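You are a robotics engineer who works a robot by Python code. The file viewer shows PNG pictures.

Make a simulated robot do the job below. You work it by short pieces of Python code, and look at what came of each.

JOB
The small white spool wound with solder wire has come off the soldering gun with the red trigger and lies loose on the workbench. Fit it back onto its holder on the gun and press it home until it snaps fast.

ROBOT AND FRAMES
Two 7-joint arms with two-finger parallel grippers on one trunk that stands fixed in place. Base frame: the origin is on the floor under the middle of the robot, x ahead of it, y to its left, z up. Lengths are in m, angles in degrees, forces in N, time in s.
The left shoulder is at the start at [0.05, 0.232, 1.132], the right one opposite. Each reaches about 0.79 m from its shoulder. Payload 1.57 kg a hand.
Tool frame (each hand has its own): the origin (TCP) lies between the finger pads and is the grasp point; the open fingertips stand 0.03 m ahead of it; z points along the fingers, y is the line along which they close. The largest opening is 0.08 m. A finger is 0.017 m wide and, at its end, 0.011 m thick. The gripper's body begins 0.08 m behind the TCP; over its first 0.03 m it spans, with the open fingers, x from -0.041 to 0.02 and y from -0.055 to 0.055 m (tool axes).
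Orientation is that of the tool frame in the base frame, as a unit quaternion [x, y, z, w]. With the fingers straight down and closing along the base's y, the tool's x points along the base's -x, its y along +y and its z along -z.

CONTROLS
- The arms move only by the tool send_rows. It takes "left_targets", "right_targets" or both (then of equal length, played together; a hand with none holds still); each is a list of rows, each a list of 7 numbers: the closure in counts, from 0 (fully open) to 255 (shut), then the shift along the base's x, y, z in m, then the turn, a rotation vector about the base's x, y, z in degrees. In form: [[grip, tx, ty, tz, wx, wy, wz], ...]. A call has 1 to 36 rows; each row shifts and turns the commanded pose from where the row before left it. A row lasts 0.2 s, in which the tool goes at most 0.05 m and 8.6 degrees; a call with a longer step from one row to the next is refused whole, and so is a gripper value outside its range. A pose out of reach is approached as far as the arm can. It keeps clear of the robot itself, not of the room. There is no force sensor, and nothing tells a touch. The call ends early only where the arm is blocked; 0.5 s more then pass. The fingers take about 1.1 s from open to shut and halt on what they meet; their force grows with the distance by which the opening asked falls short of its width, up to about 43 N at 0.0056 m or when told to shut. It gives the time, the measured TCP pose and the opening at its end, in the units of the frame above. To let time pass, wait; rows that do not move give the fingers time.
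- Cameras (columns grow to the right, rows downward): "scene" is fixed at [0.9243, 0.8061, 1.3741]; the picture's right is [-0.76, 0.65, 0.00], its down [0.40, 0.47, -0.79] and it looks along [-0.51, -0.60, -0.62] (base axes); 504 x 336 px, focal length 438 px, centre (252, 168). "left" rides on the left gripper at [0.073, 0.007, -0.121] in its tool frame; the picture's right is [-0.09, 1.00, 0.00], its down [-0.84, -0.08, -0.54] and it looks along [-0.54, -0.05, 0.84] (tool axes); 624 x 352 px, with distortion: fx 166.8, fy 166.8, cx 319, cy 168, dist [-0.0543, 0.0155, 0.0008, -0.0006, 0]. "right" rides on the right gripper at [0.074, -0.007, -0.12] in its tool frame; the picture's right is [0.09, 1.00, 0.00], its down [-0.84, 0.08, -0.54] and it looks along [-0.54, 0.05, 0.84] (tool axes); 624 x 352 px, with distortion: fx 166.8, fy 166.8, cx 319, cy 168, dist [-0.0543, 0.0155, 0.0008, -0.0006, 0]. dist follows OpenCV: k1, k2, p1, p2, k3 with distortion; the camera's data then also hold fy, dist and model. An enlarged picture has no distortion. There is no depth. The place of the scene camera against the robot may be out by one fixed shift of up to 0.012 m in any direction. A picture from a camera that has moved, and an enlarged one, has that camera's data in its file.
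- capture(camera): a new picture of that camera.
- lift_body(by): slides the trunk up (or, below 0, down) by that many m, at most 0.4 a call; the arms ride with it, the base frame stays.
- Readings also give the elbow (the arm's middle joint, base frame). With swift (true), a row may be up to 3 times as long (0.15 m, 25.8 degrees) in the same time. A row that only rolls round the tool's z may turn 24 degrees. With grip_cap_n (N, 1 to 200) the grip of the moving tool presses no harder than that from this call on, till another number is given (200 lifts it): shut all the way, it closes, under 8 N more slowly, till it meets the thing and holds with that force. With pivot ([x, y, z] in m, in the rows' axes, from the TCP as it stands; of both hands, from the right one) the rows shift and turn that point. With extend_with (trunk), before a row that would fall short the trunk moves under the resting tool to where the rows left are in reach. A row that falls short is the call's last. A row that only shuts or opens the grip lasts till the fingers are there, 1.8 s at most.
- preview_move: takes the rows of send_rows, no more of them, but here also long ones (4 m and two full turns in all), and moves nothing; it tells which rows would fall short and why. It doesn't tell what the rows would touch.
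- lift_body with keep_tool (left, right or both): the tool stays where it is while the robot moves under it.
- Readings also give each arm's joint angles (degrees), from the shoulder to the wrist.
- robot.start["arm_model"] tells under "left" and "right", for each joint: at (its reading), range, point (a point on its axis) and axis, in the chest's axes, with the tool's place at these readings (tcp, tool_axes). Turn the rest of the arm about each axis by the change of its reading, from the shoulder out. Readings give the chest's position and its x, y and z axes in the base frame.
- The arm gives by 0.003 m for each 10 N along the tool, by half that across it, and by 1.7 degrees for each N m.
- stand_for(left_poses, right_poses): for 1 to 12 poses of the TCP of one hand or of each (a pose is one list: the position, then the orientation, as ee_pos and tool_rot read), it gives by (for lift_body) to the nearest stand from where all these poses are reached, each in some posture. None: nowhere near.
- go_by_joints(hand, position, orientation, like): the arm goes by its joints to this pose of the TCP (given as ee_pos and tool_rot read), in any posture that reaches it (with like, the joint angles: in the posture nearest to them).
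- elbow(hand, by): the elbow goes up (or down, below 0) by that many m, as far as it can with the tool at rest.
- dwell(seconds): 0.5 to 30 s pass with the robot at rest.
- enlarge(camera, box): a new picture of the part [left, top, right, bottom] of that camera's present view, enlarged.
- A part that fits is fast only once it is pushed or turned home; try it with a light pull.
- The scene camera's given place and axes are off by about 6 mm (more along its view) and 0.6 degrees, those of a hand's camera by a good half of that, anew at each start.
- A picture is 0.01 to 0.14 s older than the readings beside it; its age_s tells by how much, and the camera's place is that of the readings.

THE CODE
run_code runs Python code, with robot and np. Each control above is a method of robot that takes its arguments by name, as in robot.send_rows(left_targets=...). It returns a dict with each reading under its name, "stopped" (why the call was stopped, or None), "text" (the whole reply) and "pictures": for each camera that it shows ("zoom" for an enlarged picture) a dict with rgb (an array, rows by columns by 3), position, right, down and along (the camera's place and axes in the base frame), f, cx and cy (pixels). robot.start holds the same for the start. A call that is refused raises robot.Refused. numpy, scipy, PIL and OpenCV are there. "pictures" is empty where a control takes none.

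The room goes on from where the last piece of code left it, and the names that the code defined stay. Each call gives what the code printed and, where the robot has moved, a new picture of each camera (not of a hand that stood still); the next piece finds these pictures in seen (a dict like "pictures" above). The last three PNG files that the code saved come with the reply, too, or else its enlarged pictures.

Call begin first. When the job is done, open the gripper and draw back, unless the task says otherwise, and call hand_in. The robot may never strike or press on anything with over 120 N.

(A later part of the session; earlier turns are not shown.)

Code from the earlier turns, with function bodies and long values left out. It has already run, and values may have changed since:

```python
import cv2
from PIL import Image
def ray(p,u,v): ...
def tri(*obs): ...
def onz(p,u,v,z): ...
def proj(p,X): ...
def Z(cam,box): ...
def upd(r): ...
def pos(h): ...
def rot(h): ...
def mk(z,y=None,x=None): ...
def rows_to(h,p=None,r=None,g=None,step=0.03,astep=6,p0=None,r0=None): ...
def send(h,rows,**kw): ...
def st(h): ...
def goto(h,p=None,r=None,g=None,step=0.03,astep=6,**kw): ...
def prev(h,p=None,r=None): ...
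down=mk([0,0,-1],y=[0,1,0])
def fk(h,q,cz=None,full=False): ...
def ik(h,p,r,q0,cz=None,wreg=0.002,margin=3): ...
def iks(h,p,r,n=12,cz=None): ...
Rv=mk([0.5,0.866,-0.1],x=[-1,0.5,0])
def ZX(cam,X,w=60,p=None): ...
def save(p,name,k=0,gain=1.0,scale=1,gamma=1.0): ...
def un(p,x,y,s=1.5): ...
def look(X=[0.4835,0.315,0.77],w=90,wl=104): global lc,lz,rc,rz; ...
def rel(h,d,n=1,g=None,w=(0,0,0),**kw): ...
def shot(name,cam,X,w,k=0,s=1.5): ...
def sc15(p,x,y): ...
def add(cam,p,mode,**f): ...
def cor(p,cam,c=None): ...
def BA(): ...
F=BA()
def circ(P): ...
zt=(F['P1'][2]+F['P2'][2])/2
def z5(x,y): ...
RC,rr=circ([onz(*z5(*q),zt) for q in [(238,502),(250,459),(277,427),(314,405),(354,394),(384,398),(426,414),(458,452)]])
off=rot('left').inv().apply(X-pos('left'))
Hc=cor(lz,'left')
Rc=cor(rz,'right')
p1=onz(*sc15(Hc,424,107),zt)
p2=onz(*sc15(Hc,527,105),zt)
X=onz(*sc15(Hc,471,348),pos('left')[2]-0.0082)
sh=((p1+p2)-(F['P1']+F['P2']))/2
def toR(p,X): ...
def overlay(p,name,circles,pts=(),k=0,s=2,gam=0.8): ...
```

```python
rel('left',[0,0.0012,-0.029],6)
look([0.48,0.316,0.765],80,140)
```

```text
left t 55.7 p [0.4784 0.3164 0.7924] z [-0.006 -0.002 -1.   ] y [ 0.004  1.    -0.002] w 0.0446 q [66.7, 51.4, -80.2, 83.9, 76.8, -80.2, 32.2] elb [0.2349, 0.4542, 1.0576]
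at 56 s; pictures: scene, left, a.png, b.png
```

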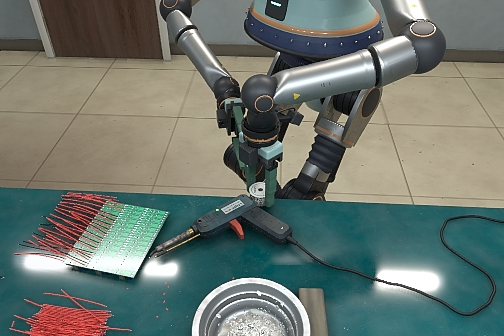

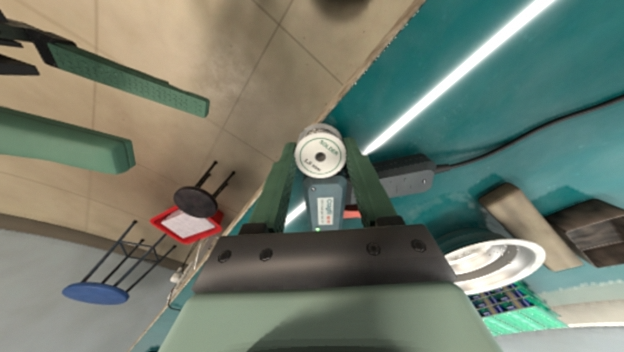

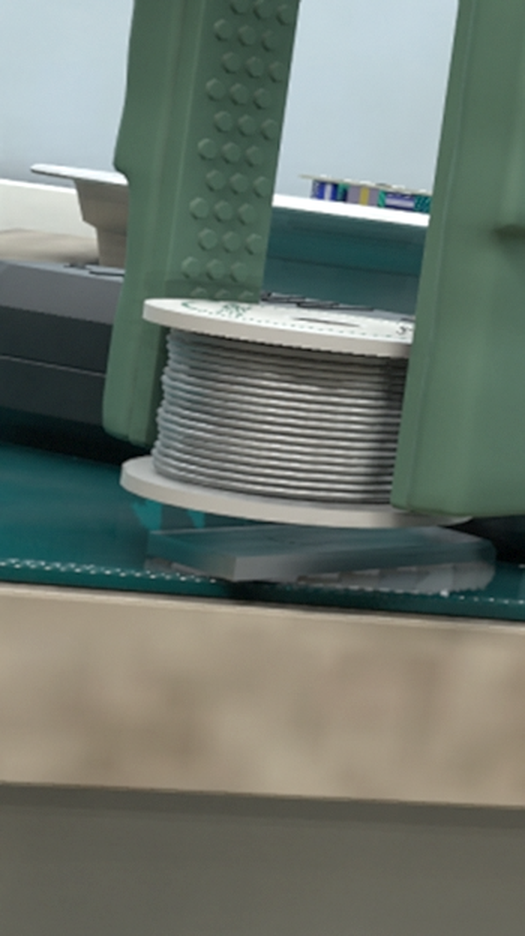

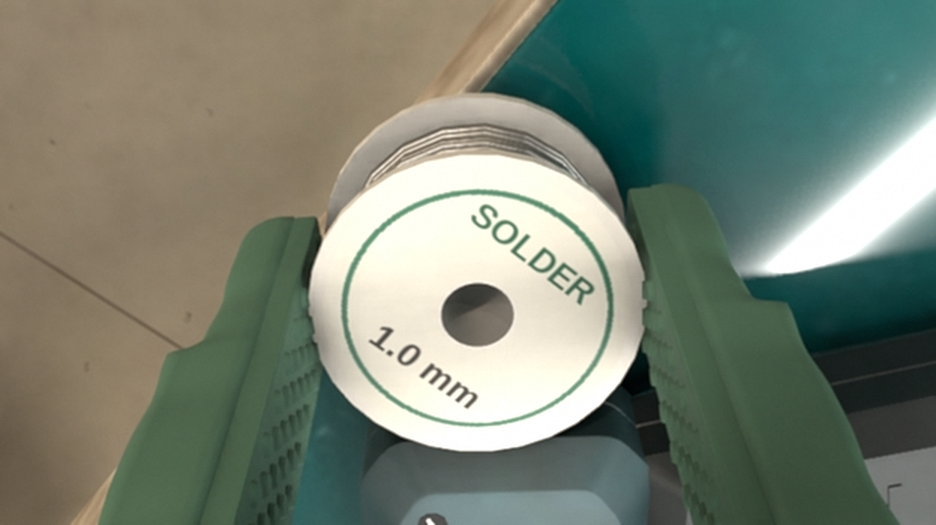

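```python
K=shot('K','left',[0.505,0.316,0.784],140);Kc=cor(K,'left')
for n in ('S1','La','Lb'): print(n,(proj(Kc,F[n])+.5)*1.5-.5)
Rc=cor(rz,'right')
X=np.r_[RC,pos('left')[2]-0.0082]
overlay(Rc,'a.png',[(X,0.0228),(X-[0,0,0.024],0.0228),(np.r_[RC,zt],0.0044)],[F['P1'],F['P2']],1)
```

```text
S1 [407.7728 305.6592]
La [432.4388 364.0641]
Lb [537.8005 360.3616]
at 56 s; pictures: K.png, a.png
```

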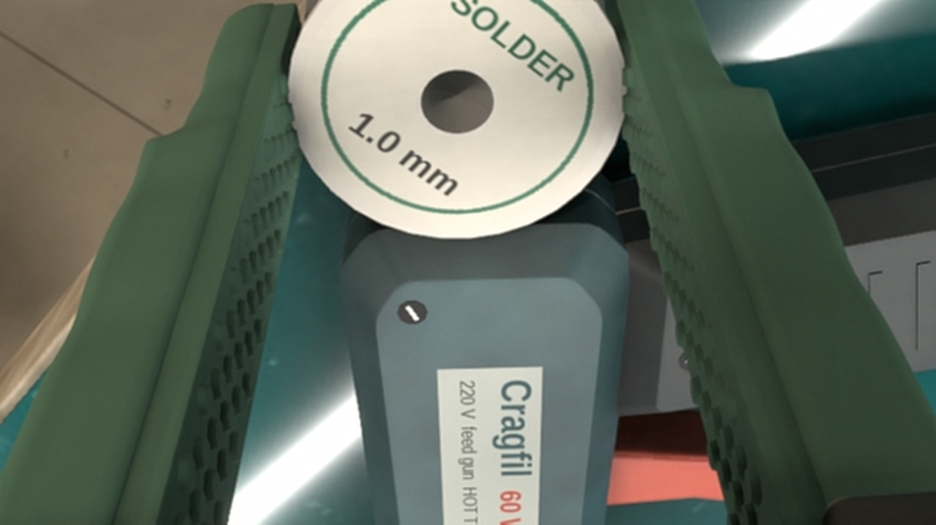

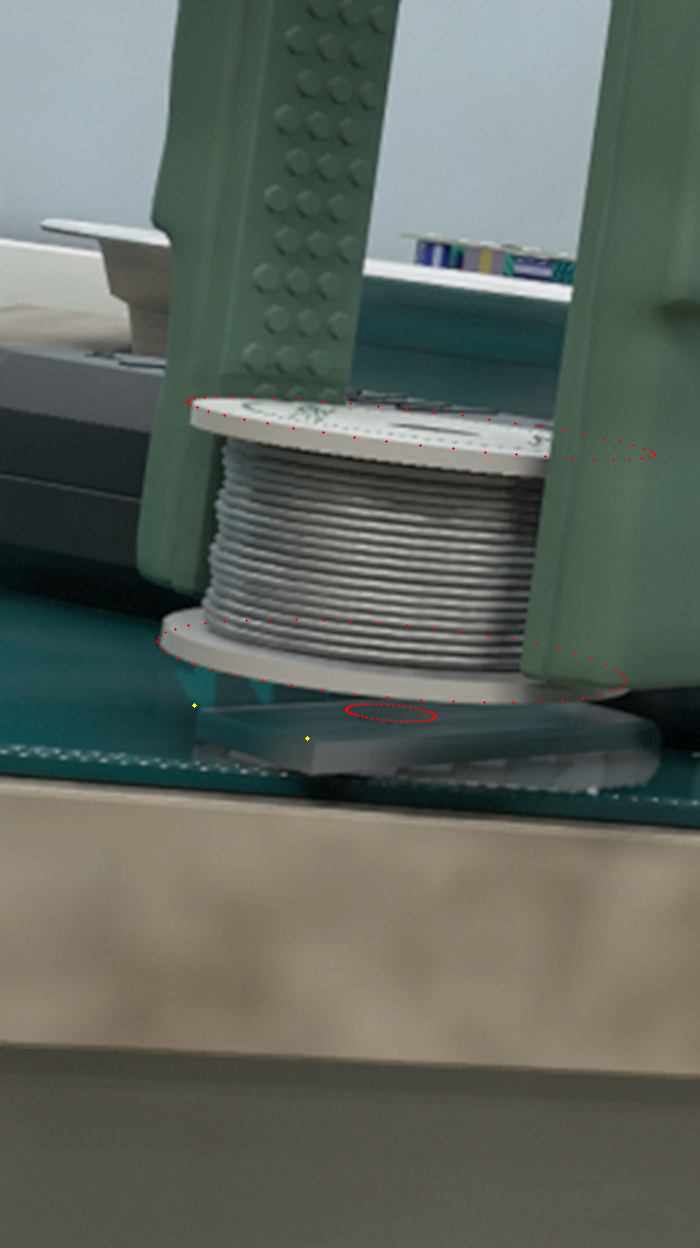

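```python
sh=np.mean([onz(*sc15(Kc,*q),F[n][2])-F[n] for n,q in dict(S1=(412,312),La=(437,369),Lb=(542,366)).items()],0)
X=onz(*sc15(Kc,457.5,101),pos('left')[2]-0.0082)
e=X[:2]-(RC+sh[:2]);print(sh,X,e)
rel('left',[-e[0]*0.7,-e[1]*0.7,-0.005],3)
look([0.48,0.316,0.765],80,140)
K=shot('K','left',[0.50,0.316,0.784],140)
```

```text
[0.0013 0.0006 0.    ] [0.4802 0.3158 0.7842] [-0.0008 -0.0008]
left t 56.5 p [0.4783 0.3175 0.7883] z [-0.006  0.    -1.   ] y [ 0.002  1.    -0.   ] w 0.0446 q [66.1, 51.4, -80.3, 83.7, 76.5, -79.7, 32.1] elb [0.2331, 0.4508, 1.056]
at 57 s; pictures: scene, left, a.png, b.png, K.png
```

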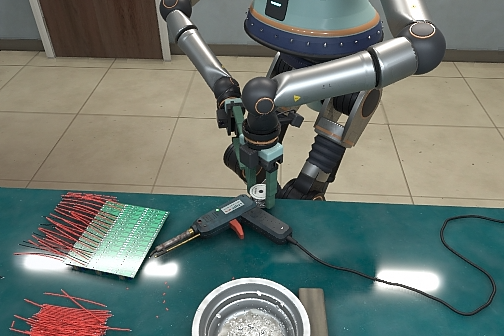

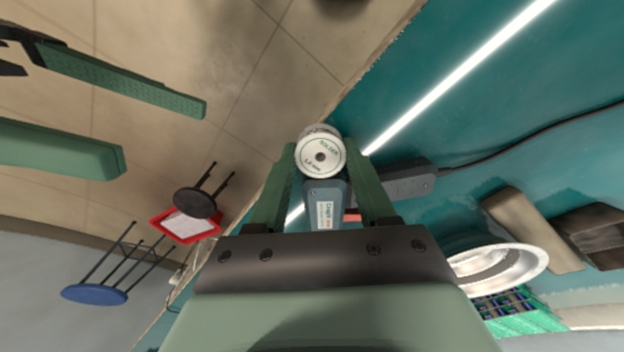

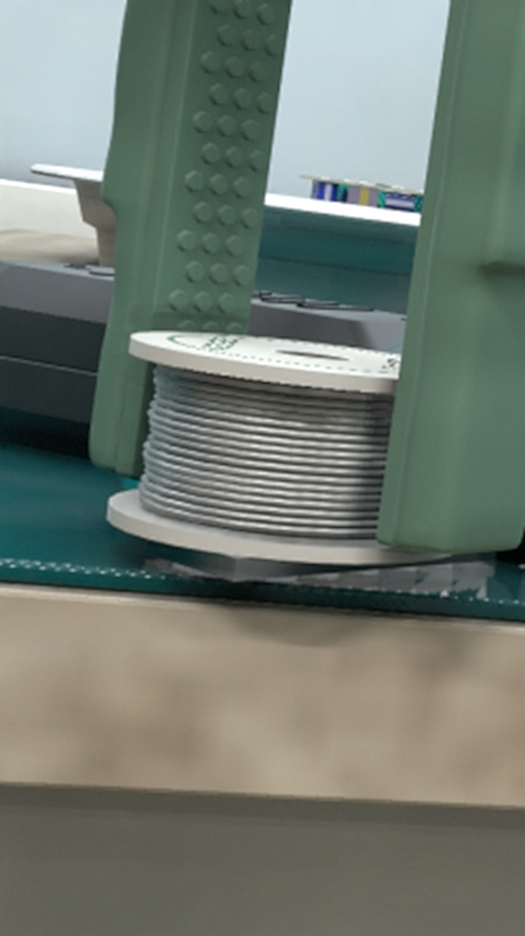

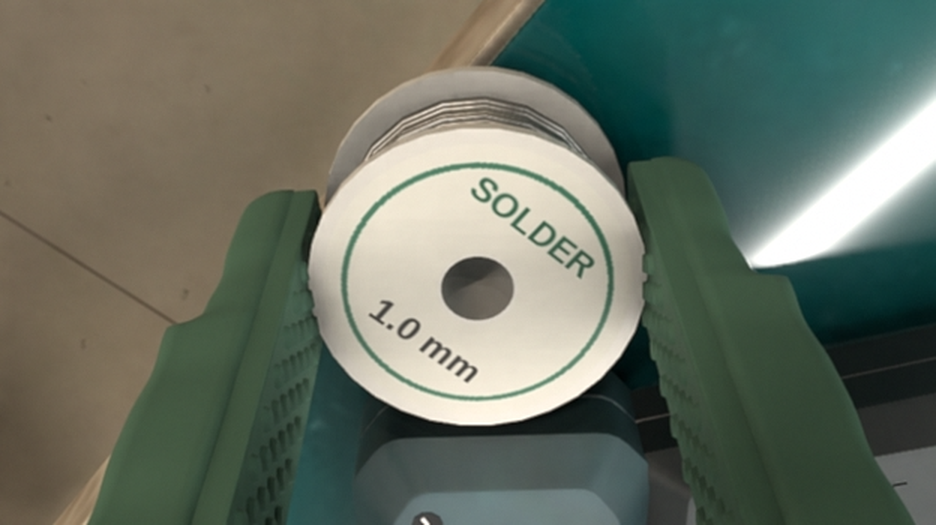

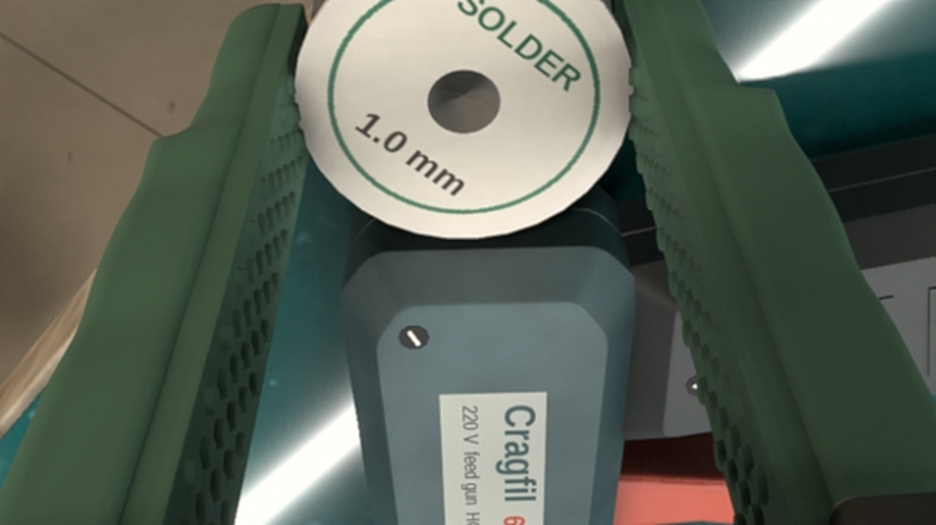

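```python
Kc=cor(K,'left')
sh=np.mean([onz(*sc15(Kc,*q),F[n][2])-F[n] for n,q in dict(S1=(414,337),La=(439,394),Lb=(547,392)).items()],0)
for zz_ in (pos('left')[2]-0.0082,0.7795):
    X=onz(*sc15(Kc,464,101),zz_)
    print(sh,X,X[:2]-(RC+sh[:2]))
Rc=cor(rz,'right')
# shift so the plate corners match
e=np.array([0.0005,-0.0005,-0.0004])
X=np.r_[RC,0.7800]+e
overlay(Rc,'a.png',[(X,0.0228),(X-[0,0,0.024],0.0228)],[F['P1']+e,F['P2']+e],1,s=3,gam=0.6)
Image.open('a.png').crop((100,600,1050,1250)).save('a.png')
```

```text
[0.0002 0.0002 0.    ] [0.4782 0.316  0.7801] [-0.0018 -0.0002]
[0.0002 0.0002 0.    ] [0.4785 0.316  0.7795] [-0.0014 -0.0003]
at 57 s; pictures: a.png
```

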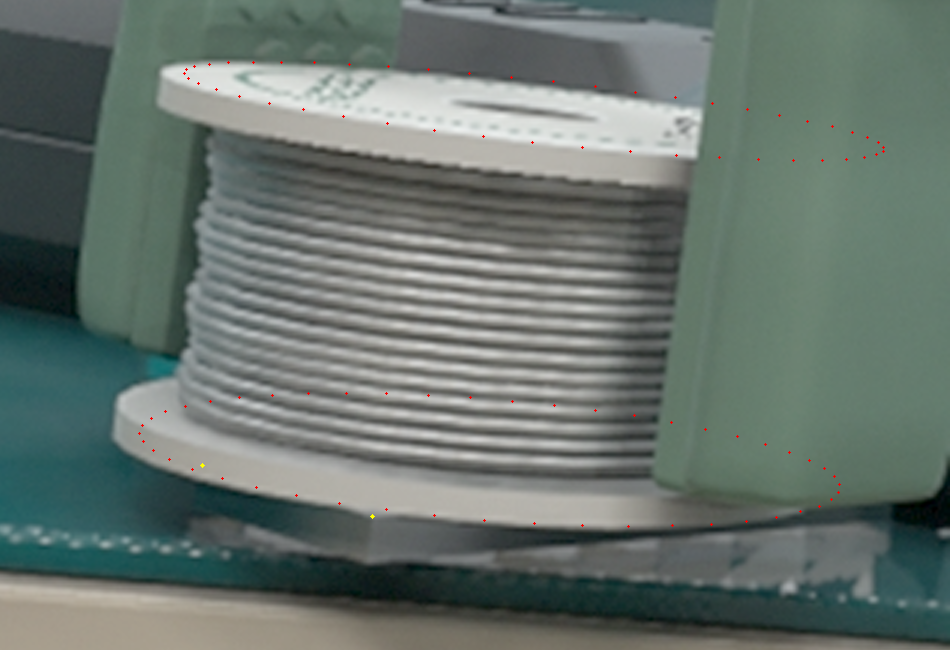

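```python
rel('left',[0.0016,-0.0002,0],2,grip_cap_n=40)
rel('left',[0,0,-0.0015],2)
def check(ztop=None):
    global K,Kc
    look([0.48,0.316,0.765],80,140)
    K=shot('K','left',[0.50,0.316,0.784],140);Kc=cor(K,'left')
    Rc=cor(rz,'right');e=np.array([0.0005,-0.0005,-0.0004])
    X=np.r_[RC,0.7790]+e
    overlay(Rc,'b.png',[(X,0.0228),(X-[0,0,0.024],0.0228)],[F['P1']+e,F['P2']+e],1,s=3,gam=0.6)
    Image.open('b.png').crop((100,600,1050,1250)).save('b.png')
check()
```

```text
left t 57.4 p [0.4807 0.3158 0.7871] z [-0.006 -0.002 -1.   ] y [-0.     1.    -0.002] w 0.0443 q [66.2, 51.0, -80.3, 83.0, 76.6, -79.7, 31.9] elb [0.2317, 0.4508, 1.0541]
left t 58.0 p [0.48   0.3169 0.7862] z [ 0.     0.002 -1.   ] y [0.002 1.    0.002] w 0.0443 q [66.0, 51.1, -80.3, 83.2, 76.2, -79.3, 32.1] elb [0.2339, 0.4493, 1.0527]
at 58 s; pictures: scene, a.png, K.png, b.png
```

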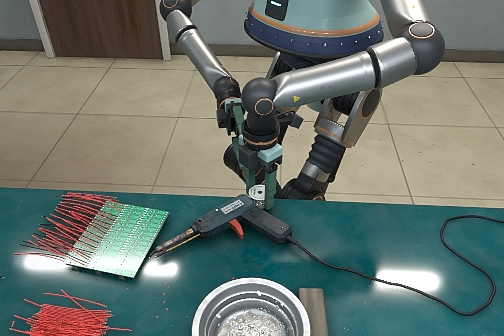

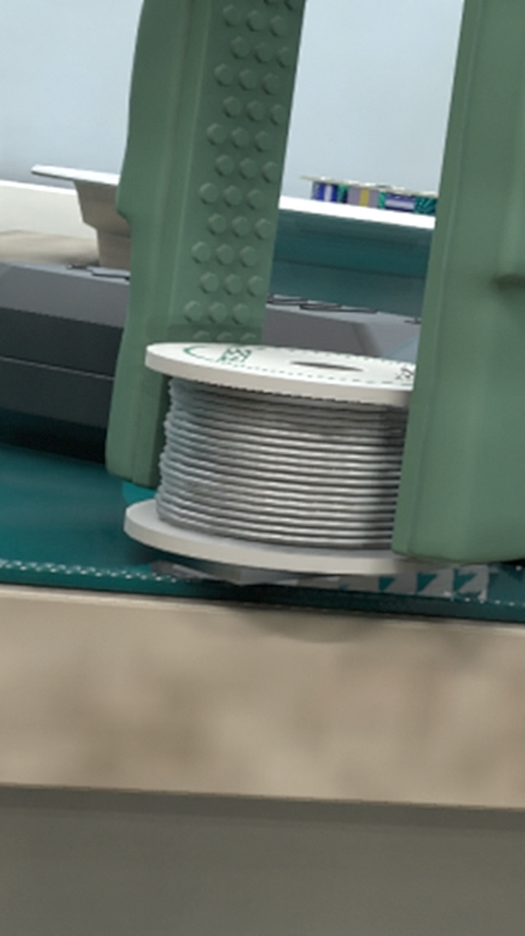

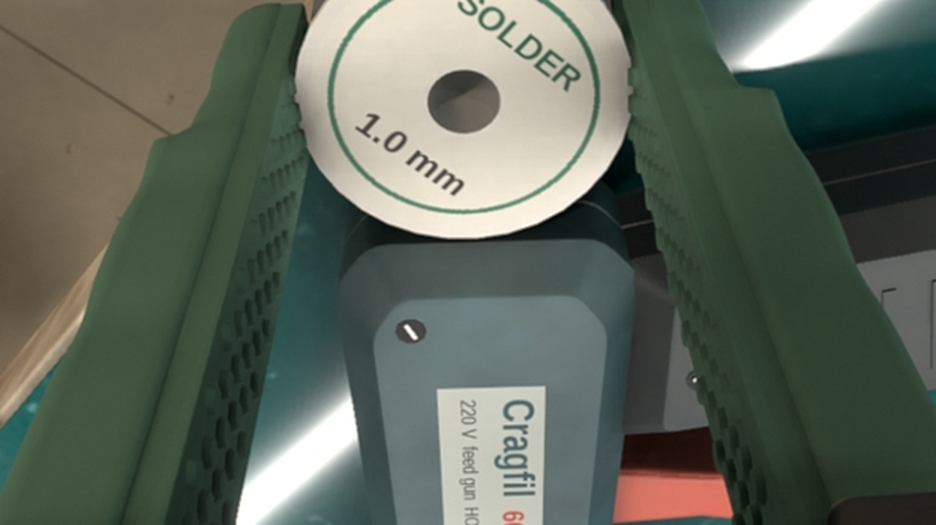

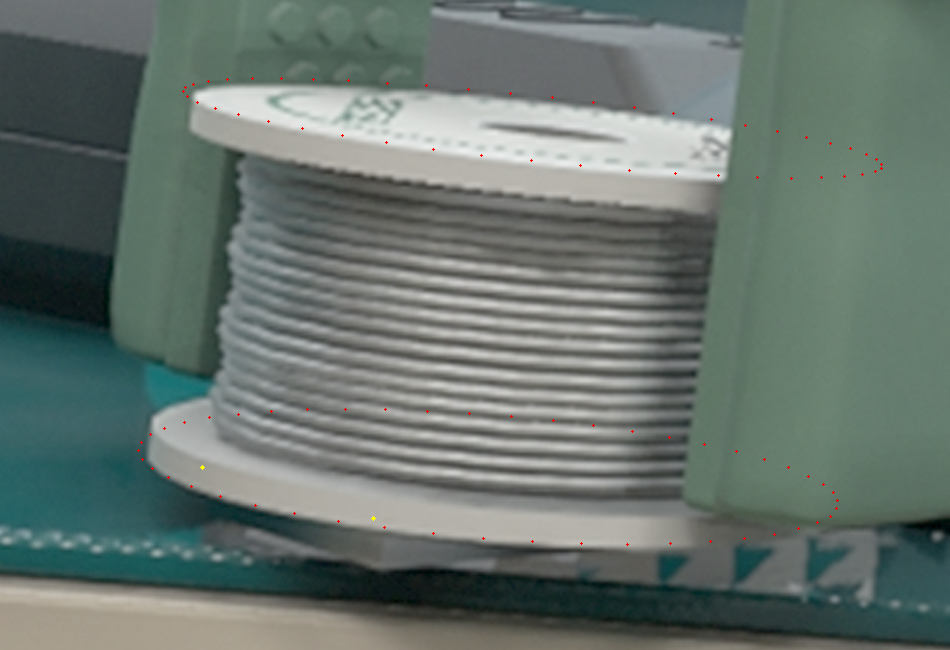

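```python
tot=0
for i in range(4):
    rel('left',[0,0,-0.002],2);tot+=0.002
rel('left',[0,0,0],3)
check()
```

```text
left t 58.7 p [0.4801 0.3168 0.7861] z [ 0.     0.002 -1.   ] y [0.002 1.    0.002] w 0.0443 q [66.0, 51.0, -80.3, 83.1, 76.1, -79.3, 32.1] elb [0.2322, 0.4488, 1.0528]
left t 59.2 p [0.4801 0.3168 0.7861] z [ 0.     0.002 -1.   ] y [0.002 1.    0.002] w 0.0443 q [66.0, 51.0, -80.3, 83.1, 76.1, -79.3, 32.1] elb [0.2352, 0.4492, 1.0529]
left t 59.7 p [0.4801 0.3167 0.786 ] z [ 0.002  0.004 -1.   ] y [-0.002  1.     0.004] w 0.0443 q [65.9, 50.9, -80.2, 82.9, 76.0, -79.3, 32.1] elb [0.2352, 0.4492, 1.0529]
left t 60.3 p [0.4801 0.3167 0.786 ] z [ 0.004  0.004 -1.   ] y [-0.002  1.     0.004] w 0.0443 q [65.9, 50.9, -80.2, 82.9, 76.0, -79.2, 32.1] elb [0.2352, 0.4492, 1.0529]
left t 61.0 p [0.4802 0.3166 0.7859] z [ 0.004  0.002 -1.   ] y [-0.002  1.     0.002] w 0.0443 q [65.8, 50.9, -80.2, 82.9, 76.0, -79.2, 32.1] elb [0.2352, 0.4492, 1.0529]
at 61 s; pictures: scene, a.png, K.png, b.png
```

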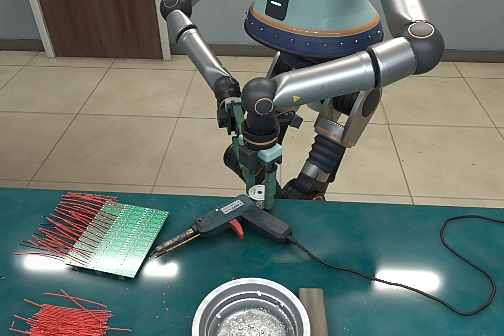

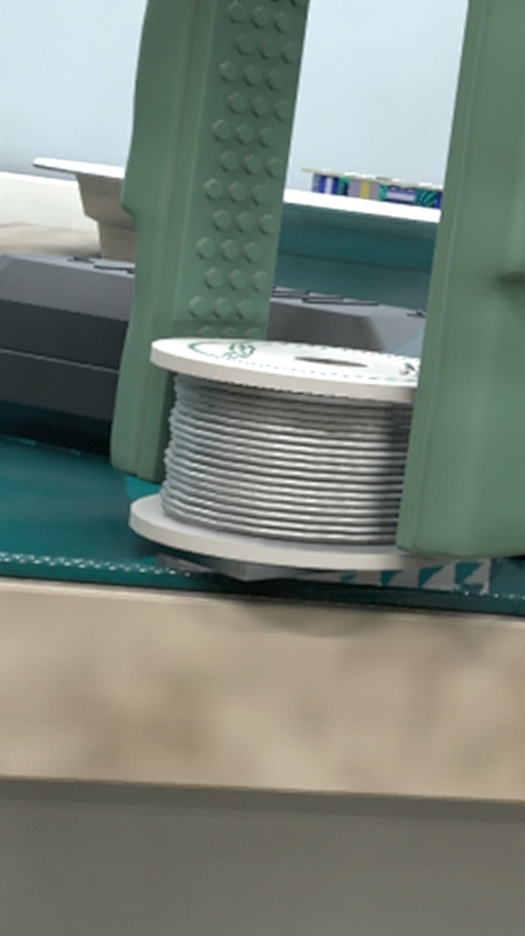

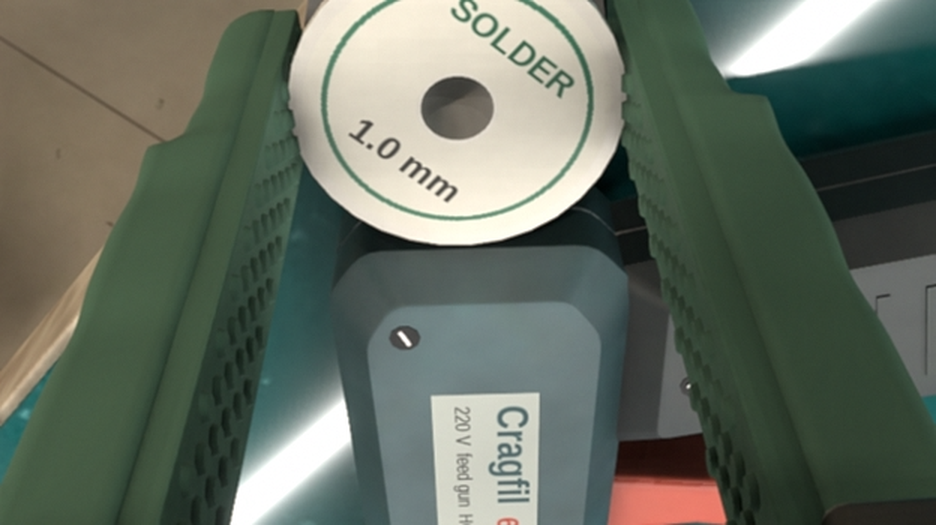

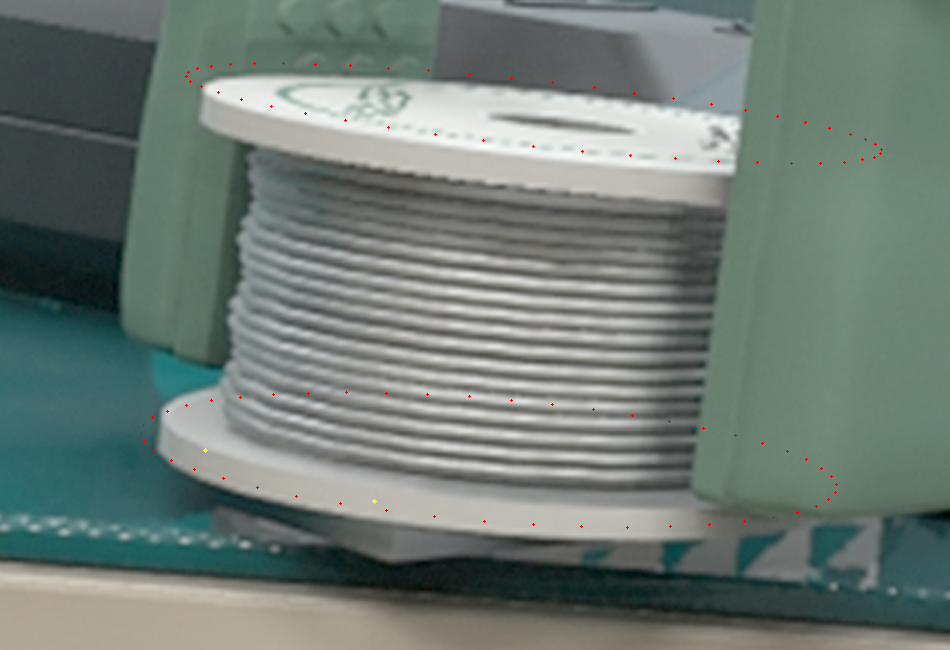

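```python
rel('left',[0,0,0.008],4)
rel('left',[0,0,0.004],4)
check()
```

```text
left t 62.1 p [0.4812 0.3169 0.7872] z [-0.     0.002 -1.   ] y [-0.002  1.     0.002] w 0.0443 q [67.4, 51.1, -82.2, 83.1, 77.1, -78.8, 32.4] elb [0.2364, 0.4487, 1.0575]
left t 63.1 p [0.4816 0.3167 0.7895] z [-0.014   0.     -0.9999] y [ 0.002  1.    -0.   ] w 0.0443 q [67.7, 50.9, -82.0, 82.7, 77.7, -79.5, 31.8] elb [0.2376, 0.4488, 1.0551]
at 63 s; pictures: scene, a.png, K.png, b.png
```

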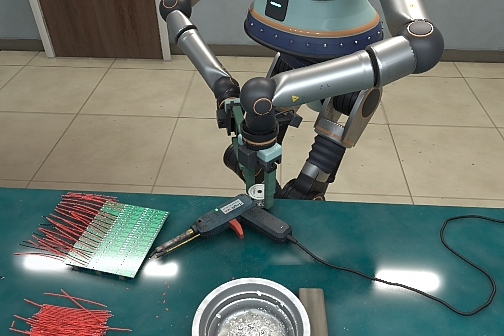

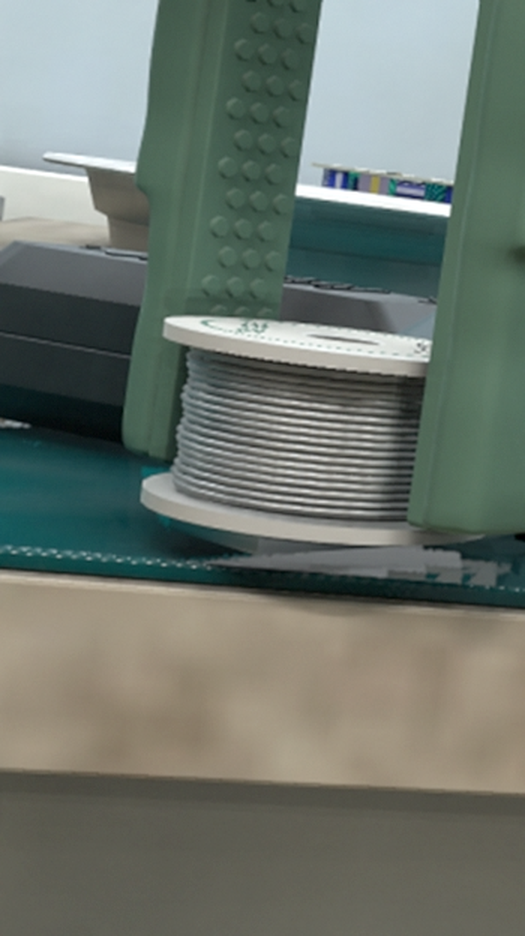

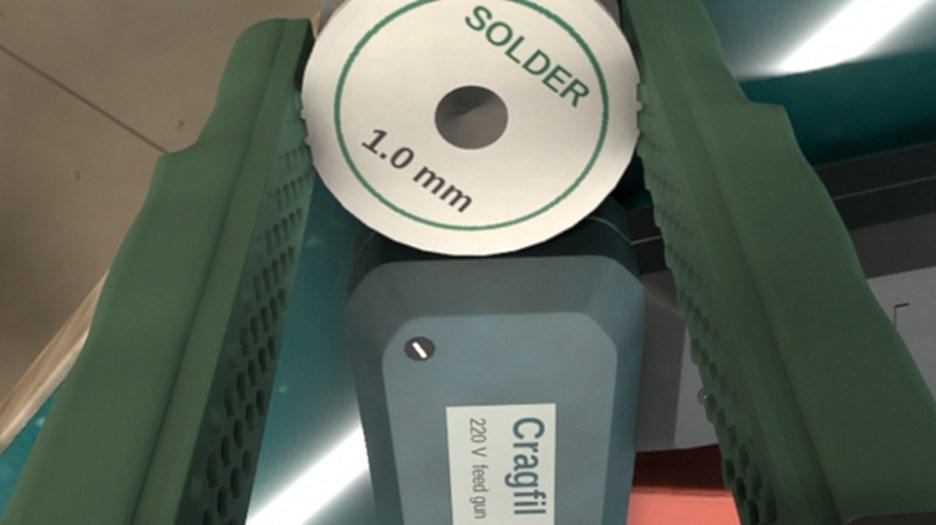

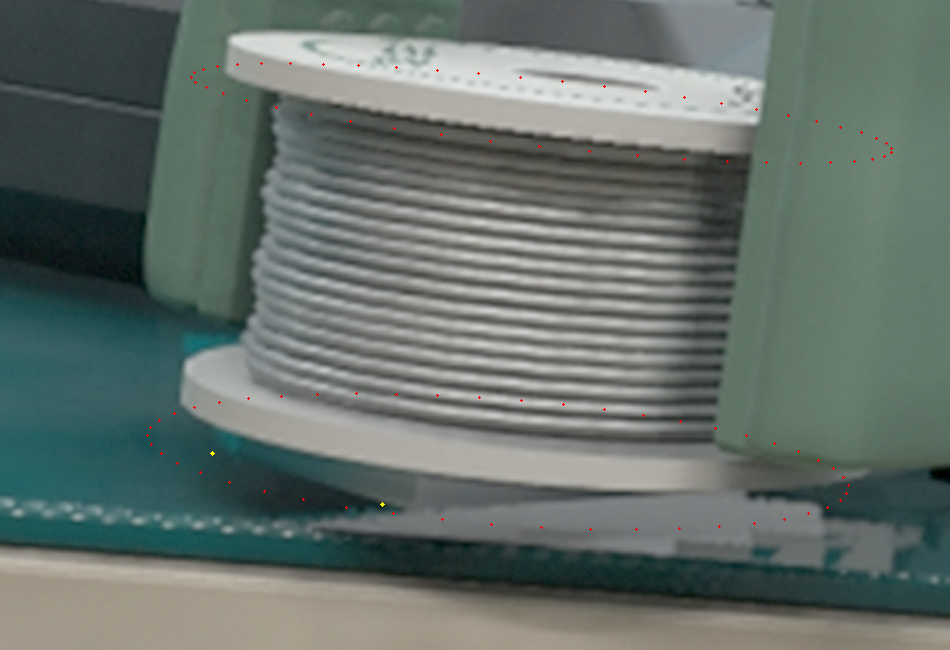

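```python
rel('left',[0,0,0.004],4)
check()
import shutil;shutil.copy('a.png','pull_side.png');shutil.copy('K.png','pull_top.png')
Image.open('a.png').save('pull_side.png');Image.open('K.png').save('pull_top.png')
rel('left',[0,0,-0.0085],6)
r_=ZX('right',[0.48,0.316,0.765],80);save(r_,'down_side.png',1,1.2,1.5,0.8)
```

```text
left t 64.3 p [0.4811 0.3156 0.7928] z [-0.012  -0.002  -0.9999] y [-0.     1.    -0.002] w 0.0443 q [68.0, 51.2, -81.8, 83.3, 77.8, -80.0, 32.1] elb [0.2344, 0.448, 1.0607]
left t 65.8 p [0.4804 0.3164 0.7867] z [-0.    -0.002 -1.   ] y [ 0.004  1.    -0.002] w 0.0443 q [67.2, 51.3, -81.9, 83.3, 77.1, -78.7, 32.1] elb [0.2329, 0.4491, 1.0557]
at 66 s; pictures: scene, pull_side.png, pull_top.png, down_side.png
```

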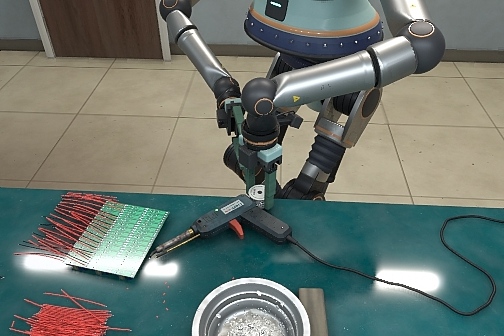

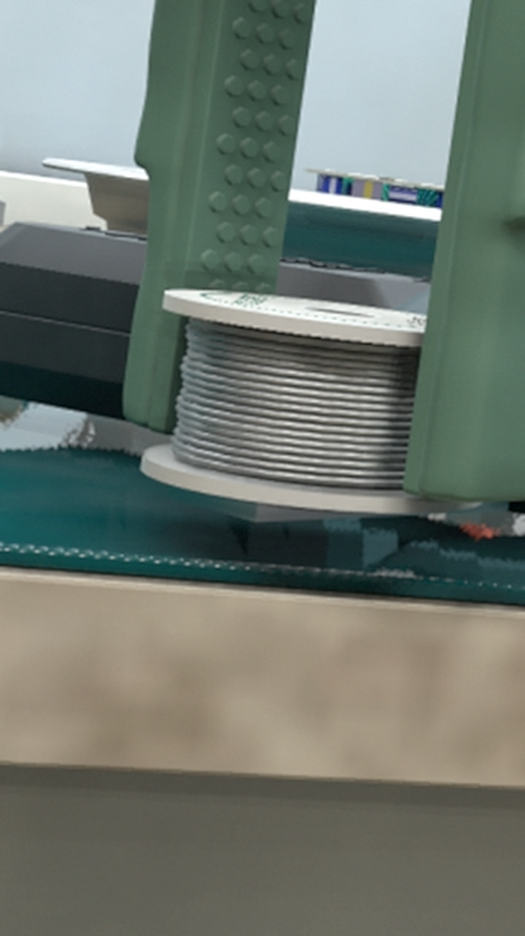

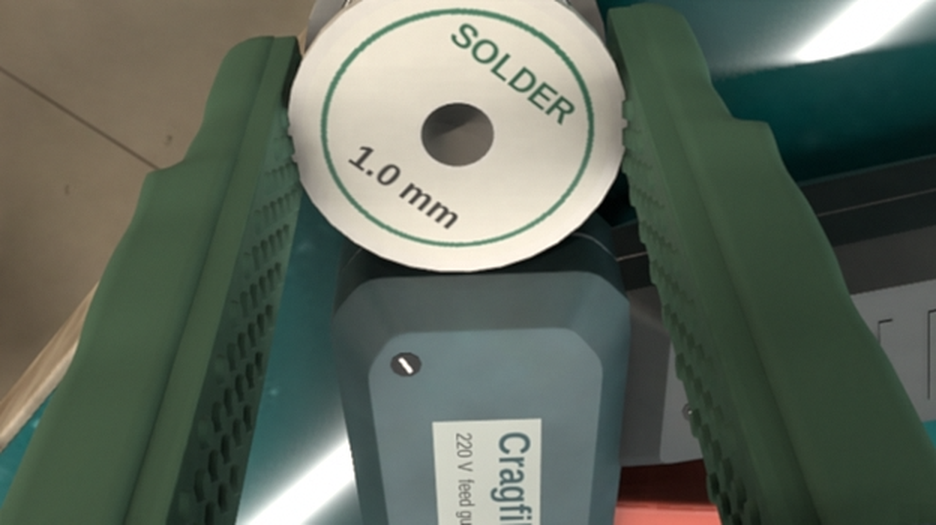

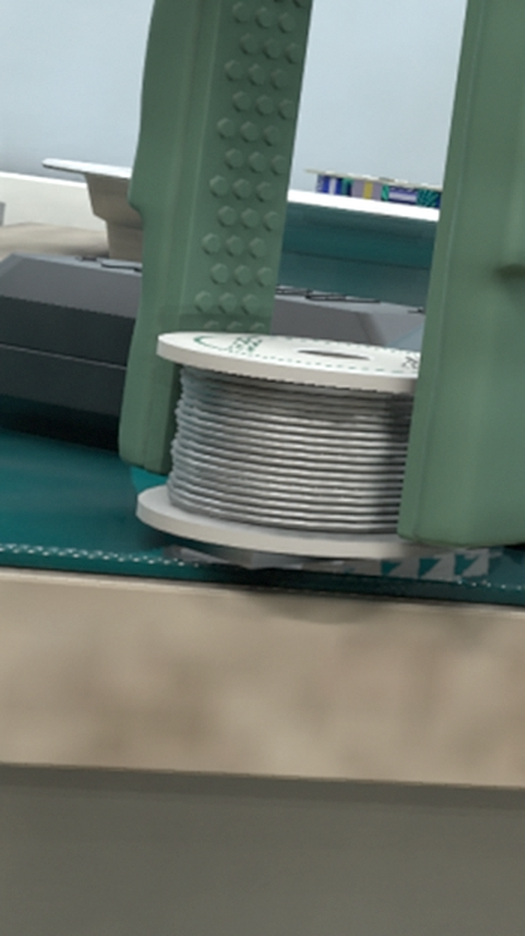

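```python
rel('left',[0,0,0],1,g=65)
rel('left',[0,0,0],2)
rel('left',[0,0,0.06],5)
rel('left',[0,0,0],1,g=0)
shot('fin_top','left',[0.50,0.316,0.77],140)
r_=ZX('right',[0.49,0.316,0.765],110);save(r_,'fin_side.png',1,1.2,1.5,0.8)
goto('left',[0.44,0.42,0.98],down)
goto('right',[0.37,0.08,0.92],Rv)
upd(robot.dwell(seconds=2))
s_=Z('scene',[140,175,308,287]);save(s_,'fin_scene.png',0,1,1.5)
```

```text
left t 66.5 p [0.4813 0.3168 0.7857] z [-0.006  0.004 -1.   ] y [0.002 1.    0.004] w 0.0593 q [67.2, 51.0, -82.0, 82.9, 76.9, -78.9, 32.1] elb [0.2385, 0.4495, 1.0585]
left t 67.0 p [0.4811 0.3168 0.7854] z [-0.006  0.004 -1.   ] y [0.002 1.    0.004] w 0.0593 q [67.2, 51.0, -82.0, 83.0, 76.9, -78.9, 32.1] elb [0.2385, 0.4495, 1.0585]
left t 68.4 p [0.4809 0.3162 0.8457] z [-0.006  0.004 -1.   ] y [0.002 1.    0.004] w 0.0593 q [72.3, 53.2, -78.8, 87.4, 79.6, -86.8, 33.3] elb [0.2348, 0.457, 1.0766]
left t 68.9 p [0.4809 0.3162 0.8457] z [-0.006  0.004 -1.   ] y [0.002 1.    0.004] w 0.0795 q [72.3, 53.1, -78.8, 87.4, 79.6, -86.8, 33.3] elb [0.2348, 0.457, 1.0766]
left t 70.5 p [0.4389 0.4196 0.9789] z [ 0.  0. -1.] y [0.002 1.    0.   ] w 0.0795 q [86.2, 69.2, -73.3, 90.7, 88.8, -103.0, 20.9] elb [0.1717, 0.5004, 1.1228]
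right t 72.2 p [0.3699 0.0812 0.918 ] z [ 0.4956  0.8625 -0.102 ] y [0.0449 0.0918 0.9948] w 0.08 q [71.0, 31.2, -113.2, 122.2, -44.7, -40.2, -160.3] elb [0.296, -0.369, 1.0337]
at 74 s; pictures: scene, right, left, fin_top.png, fin_side.png, fin_scene.png
```

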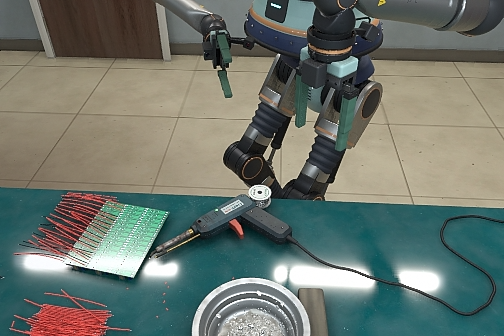

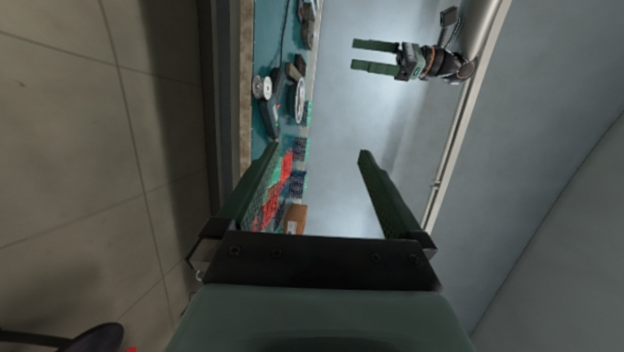

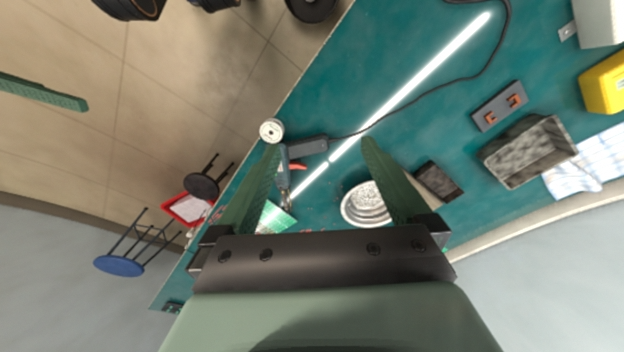

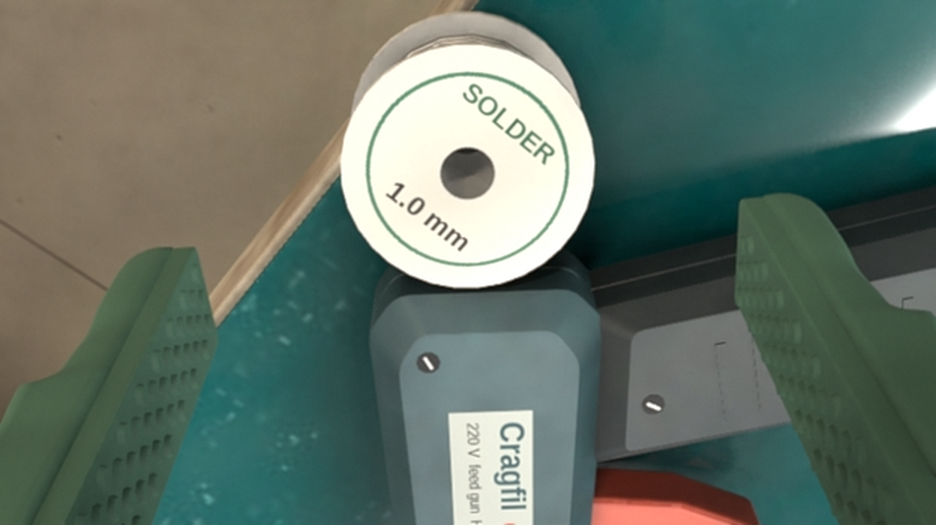

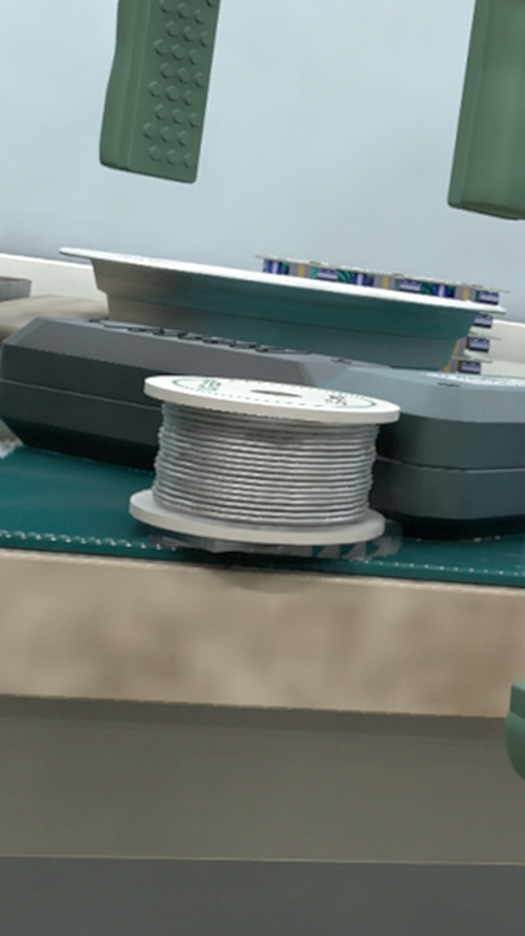

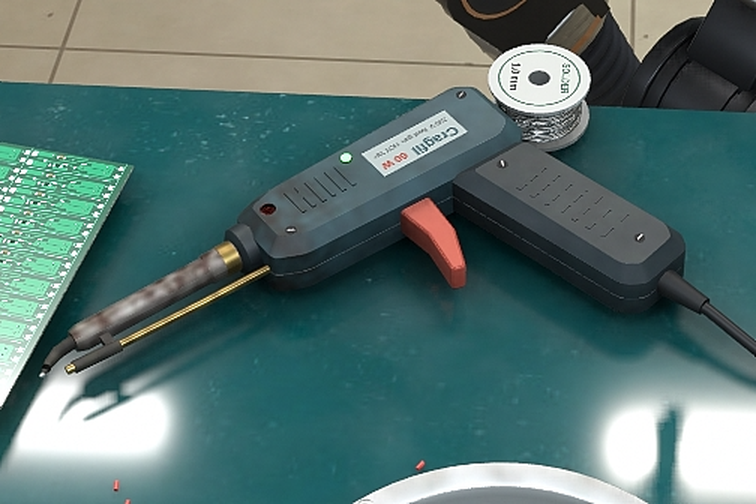

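Request:
hand_in()

```text
Handed in.
```

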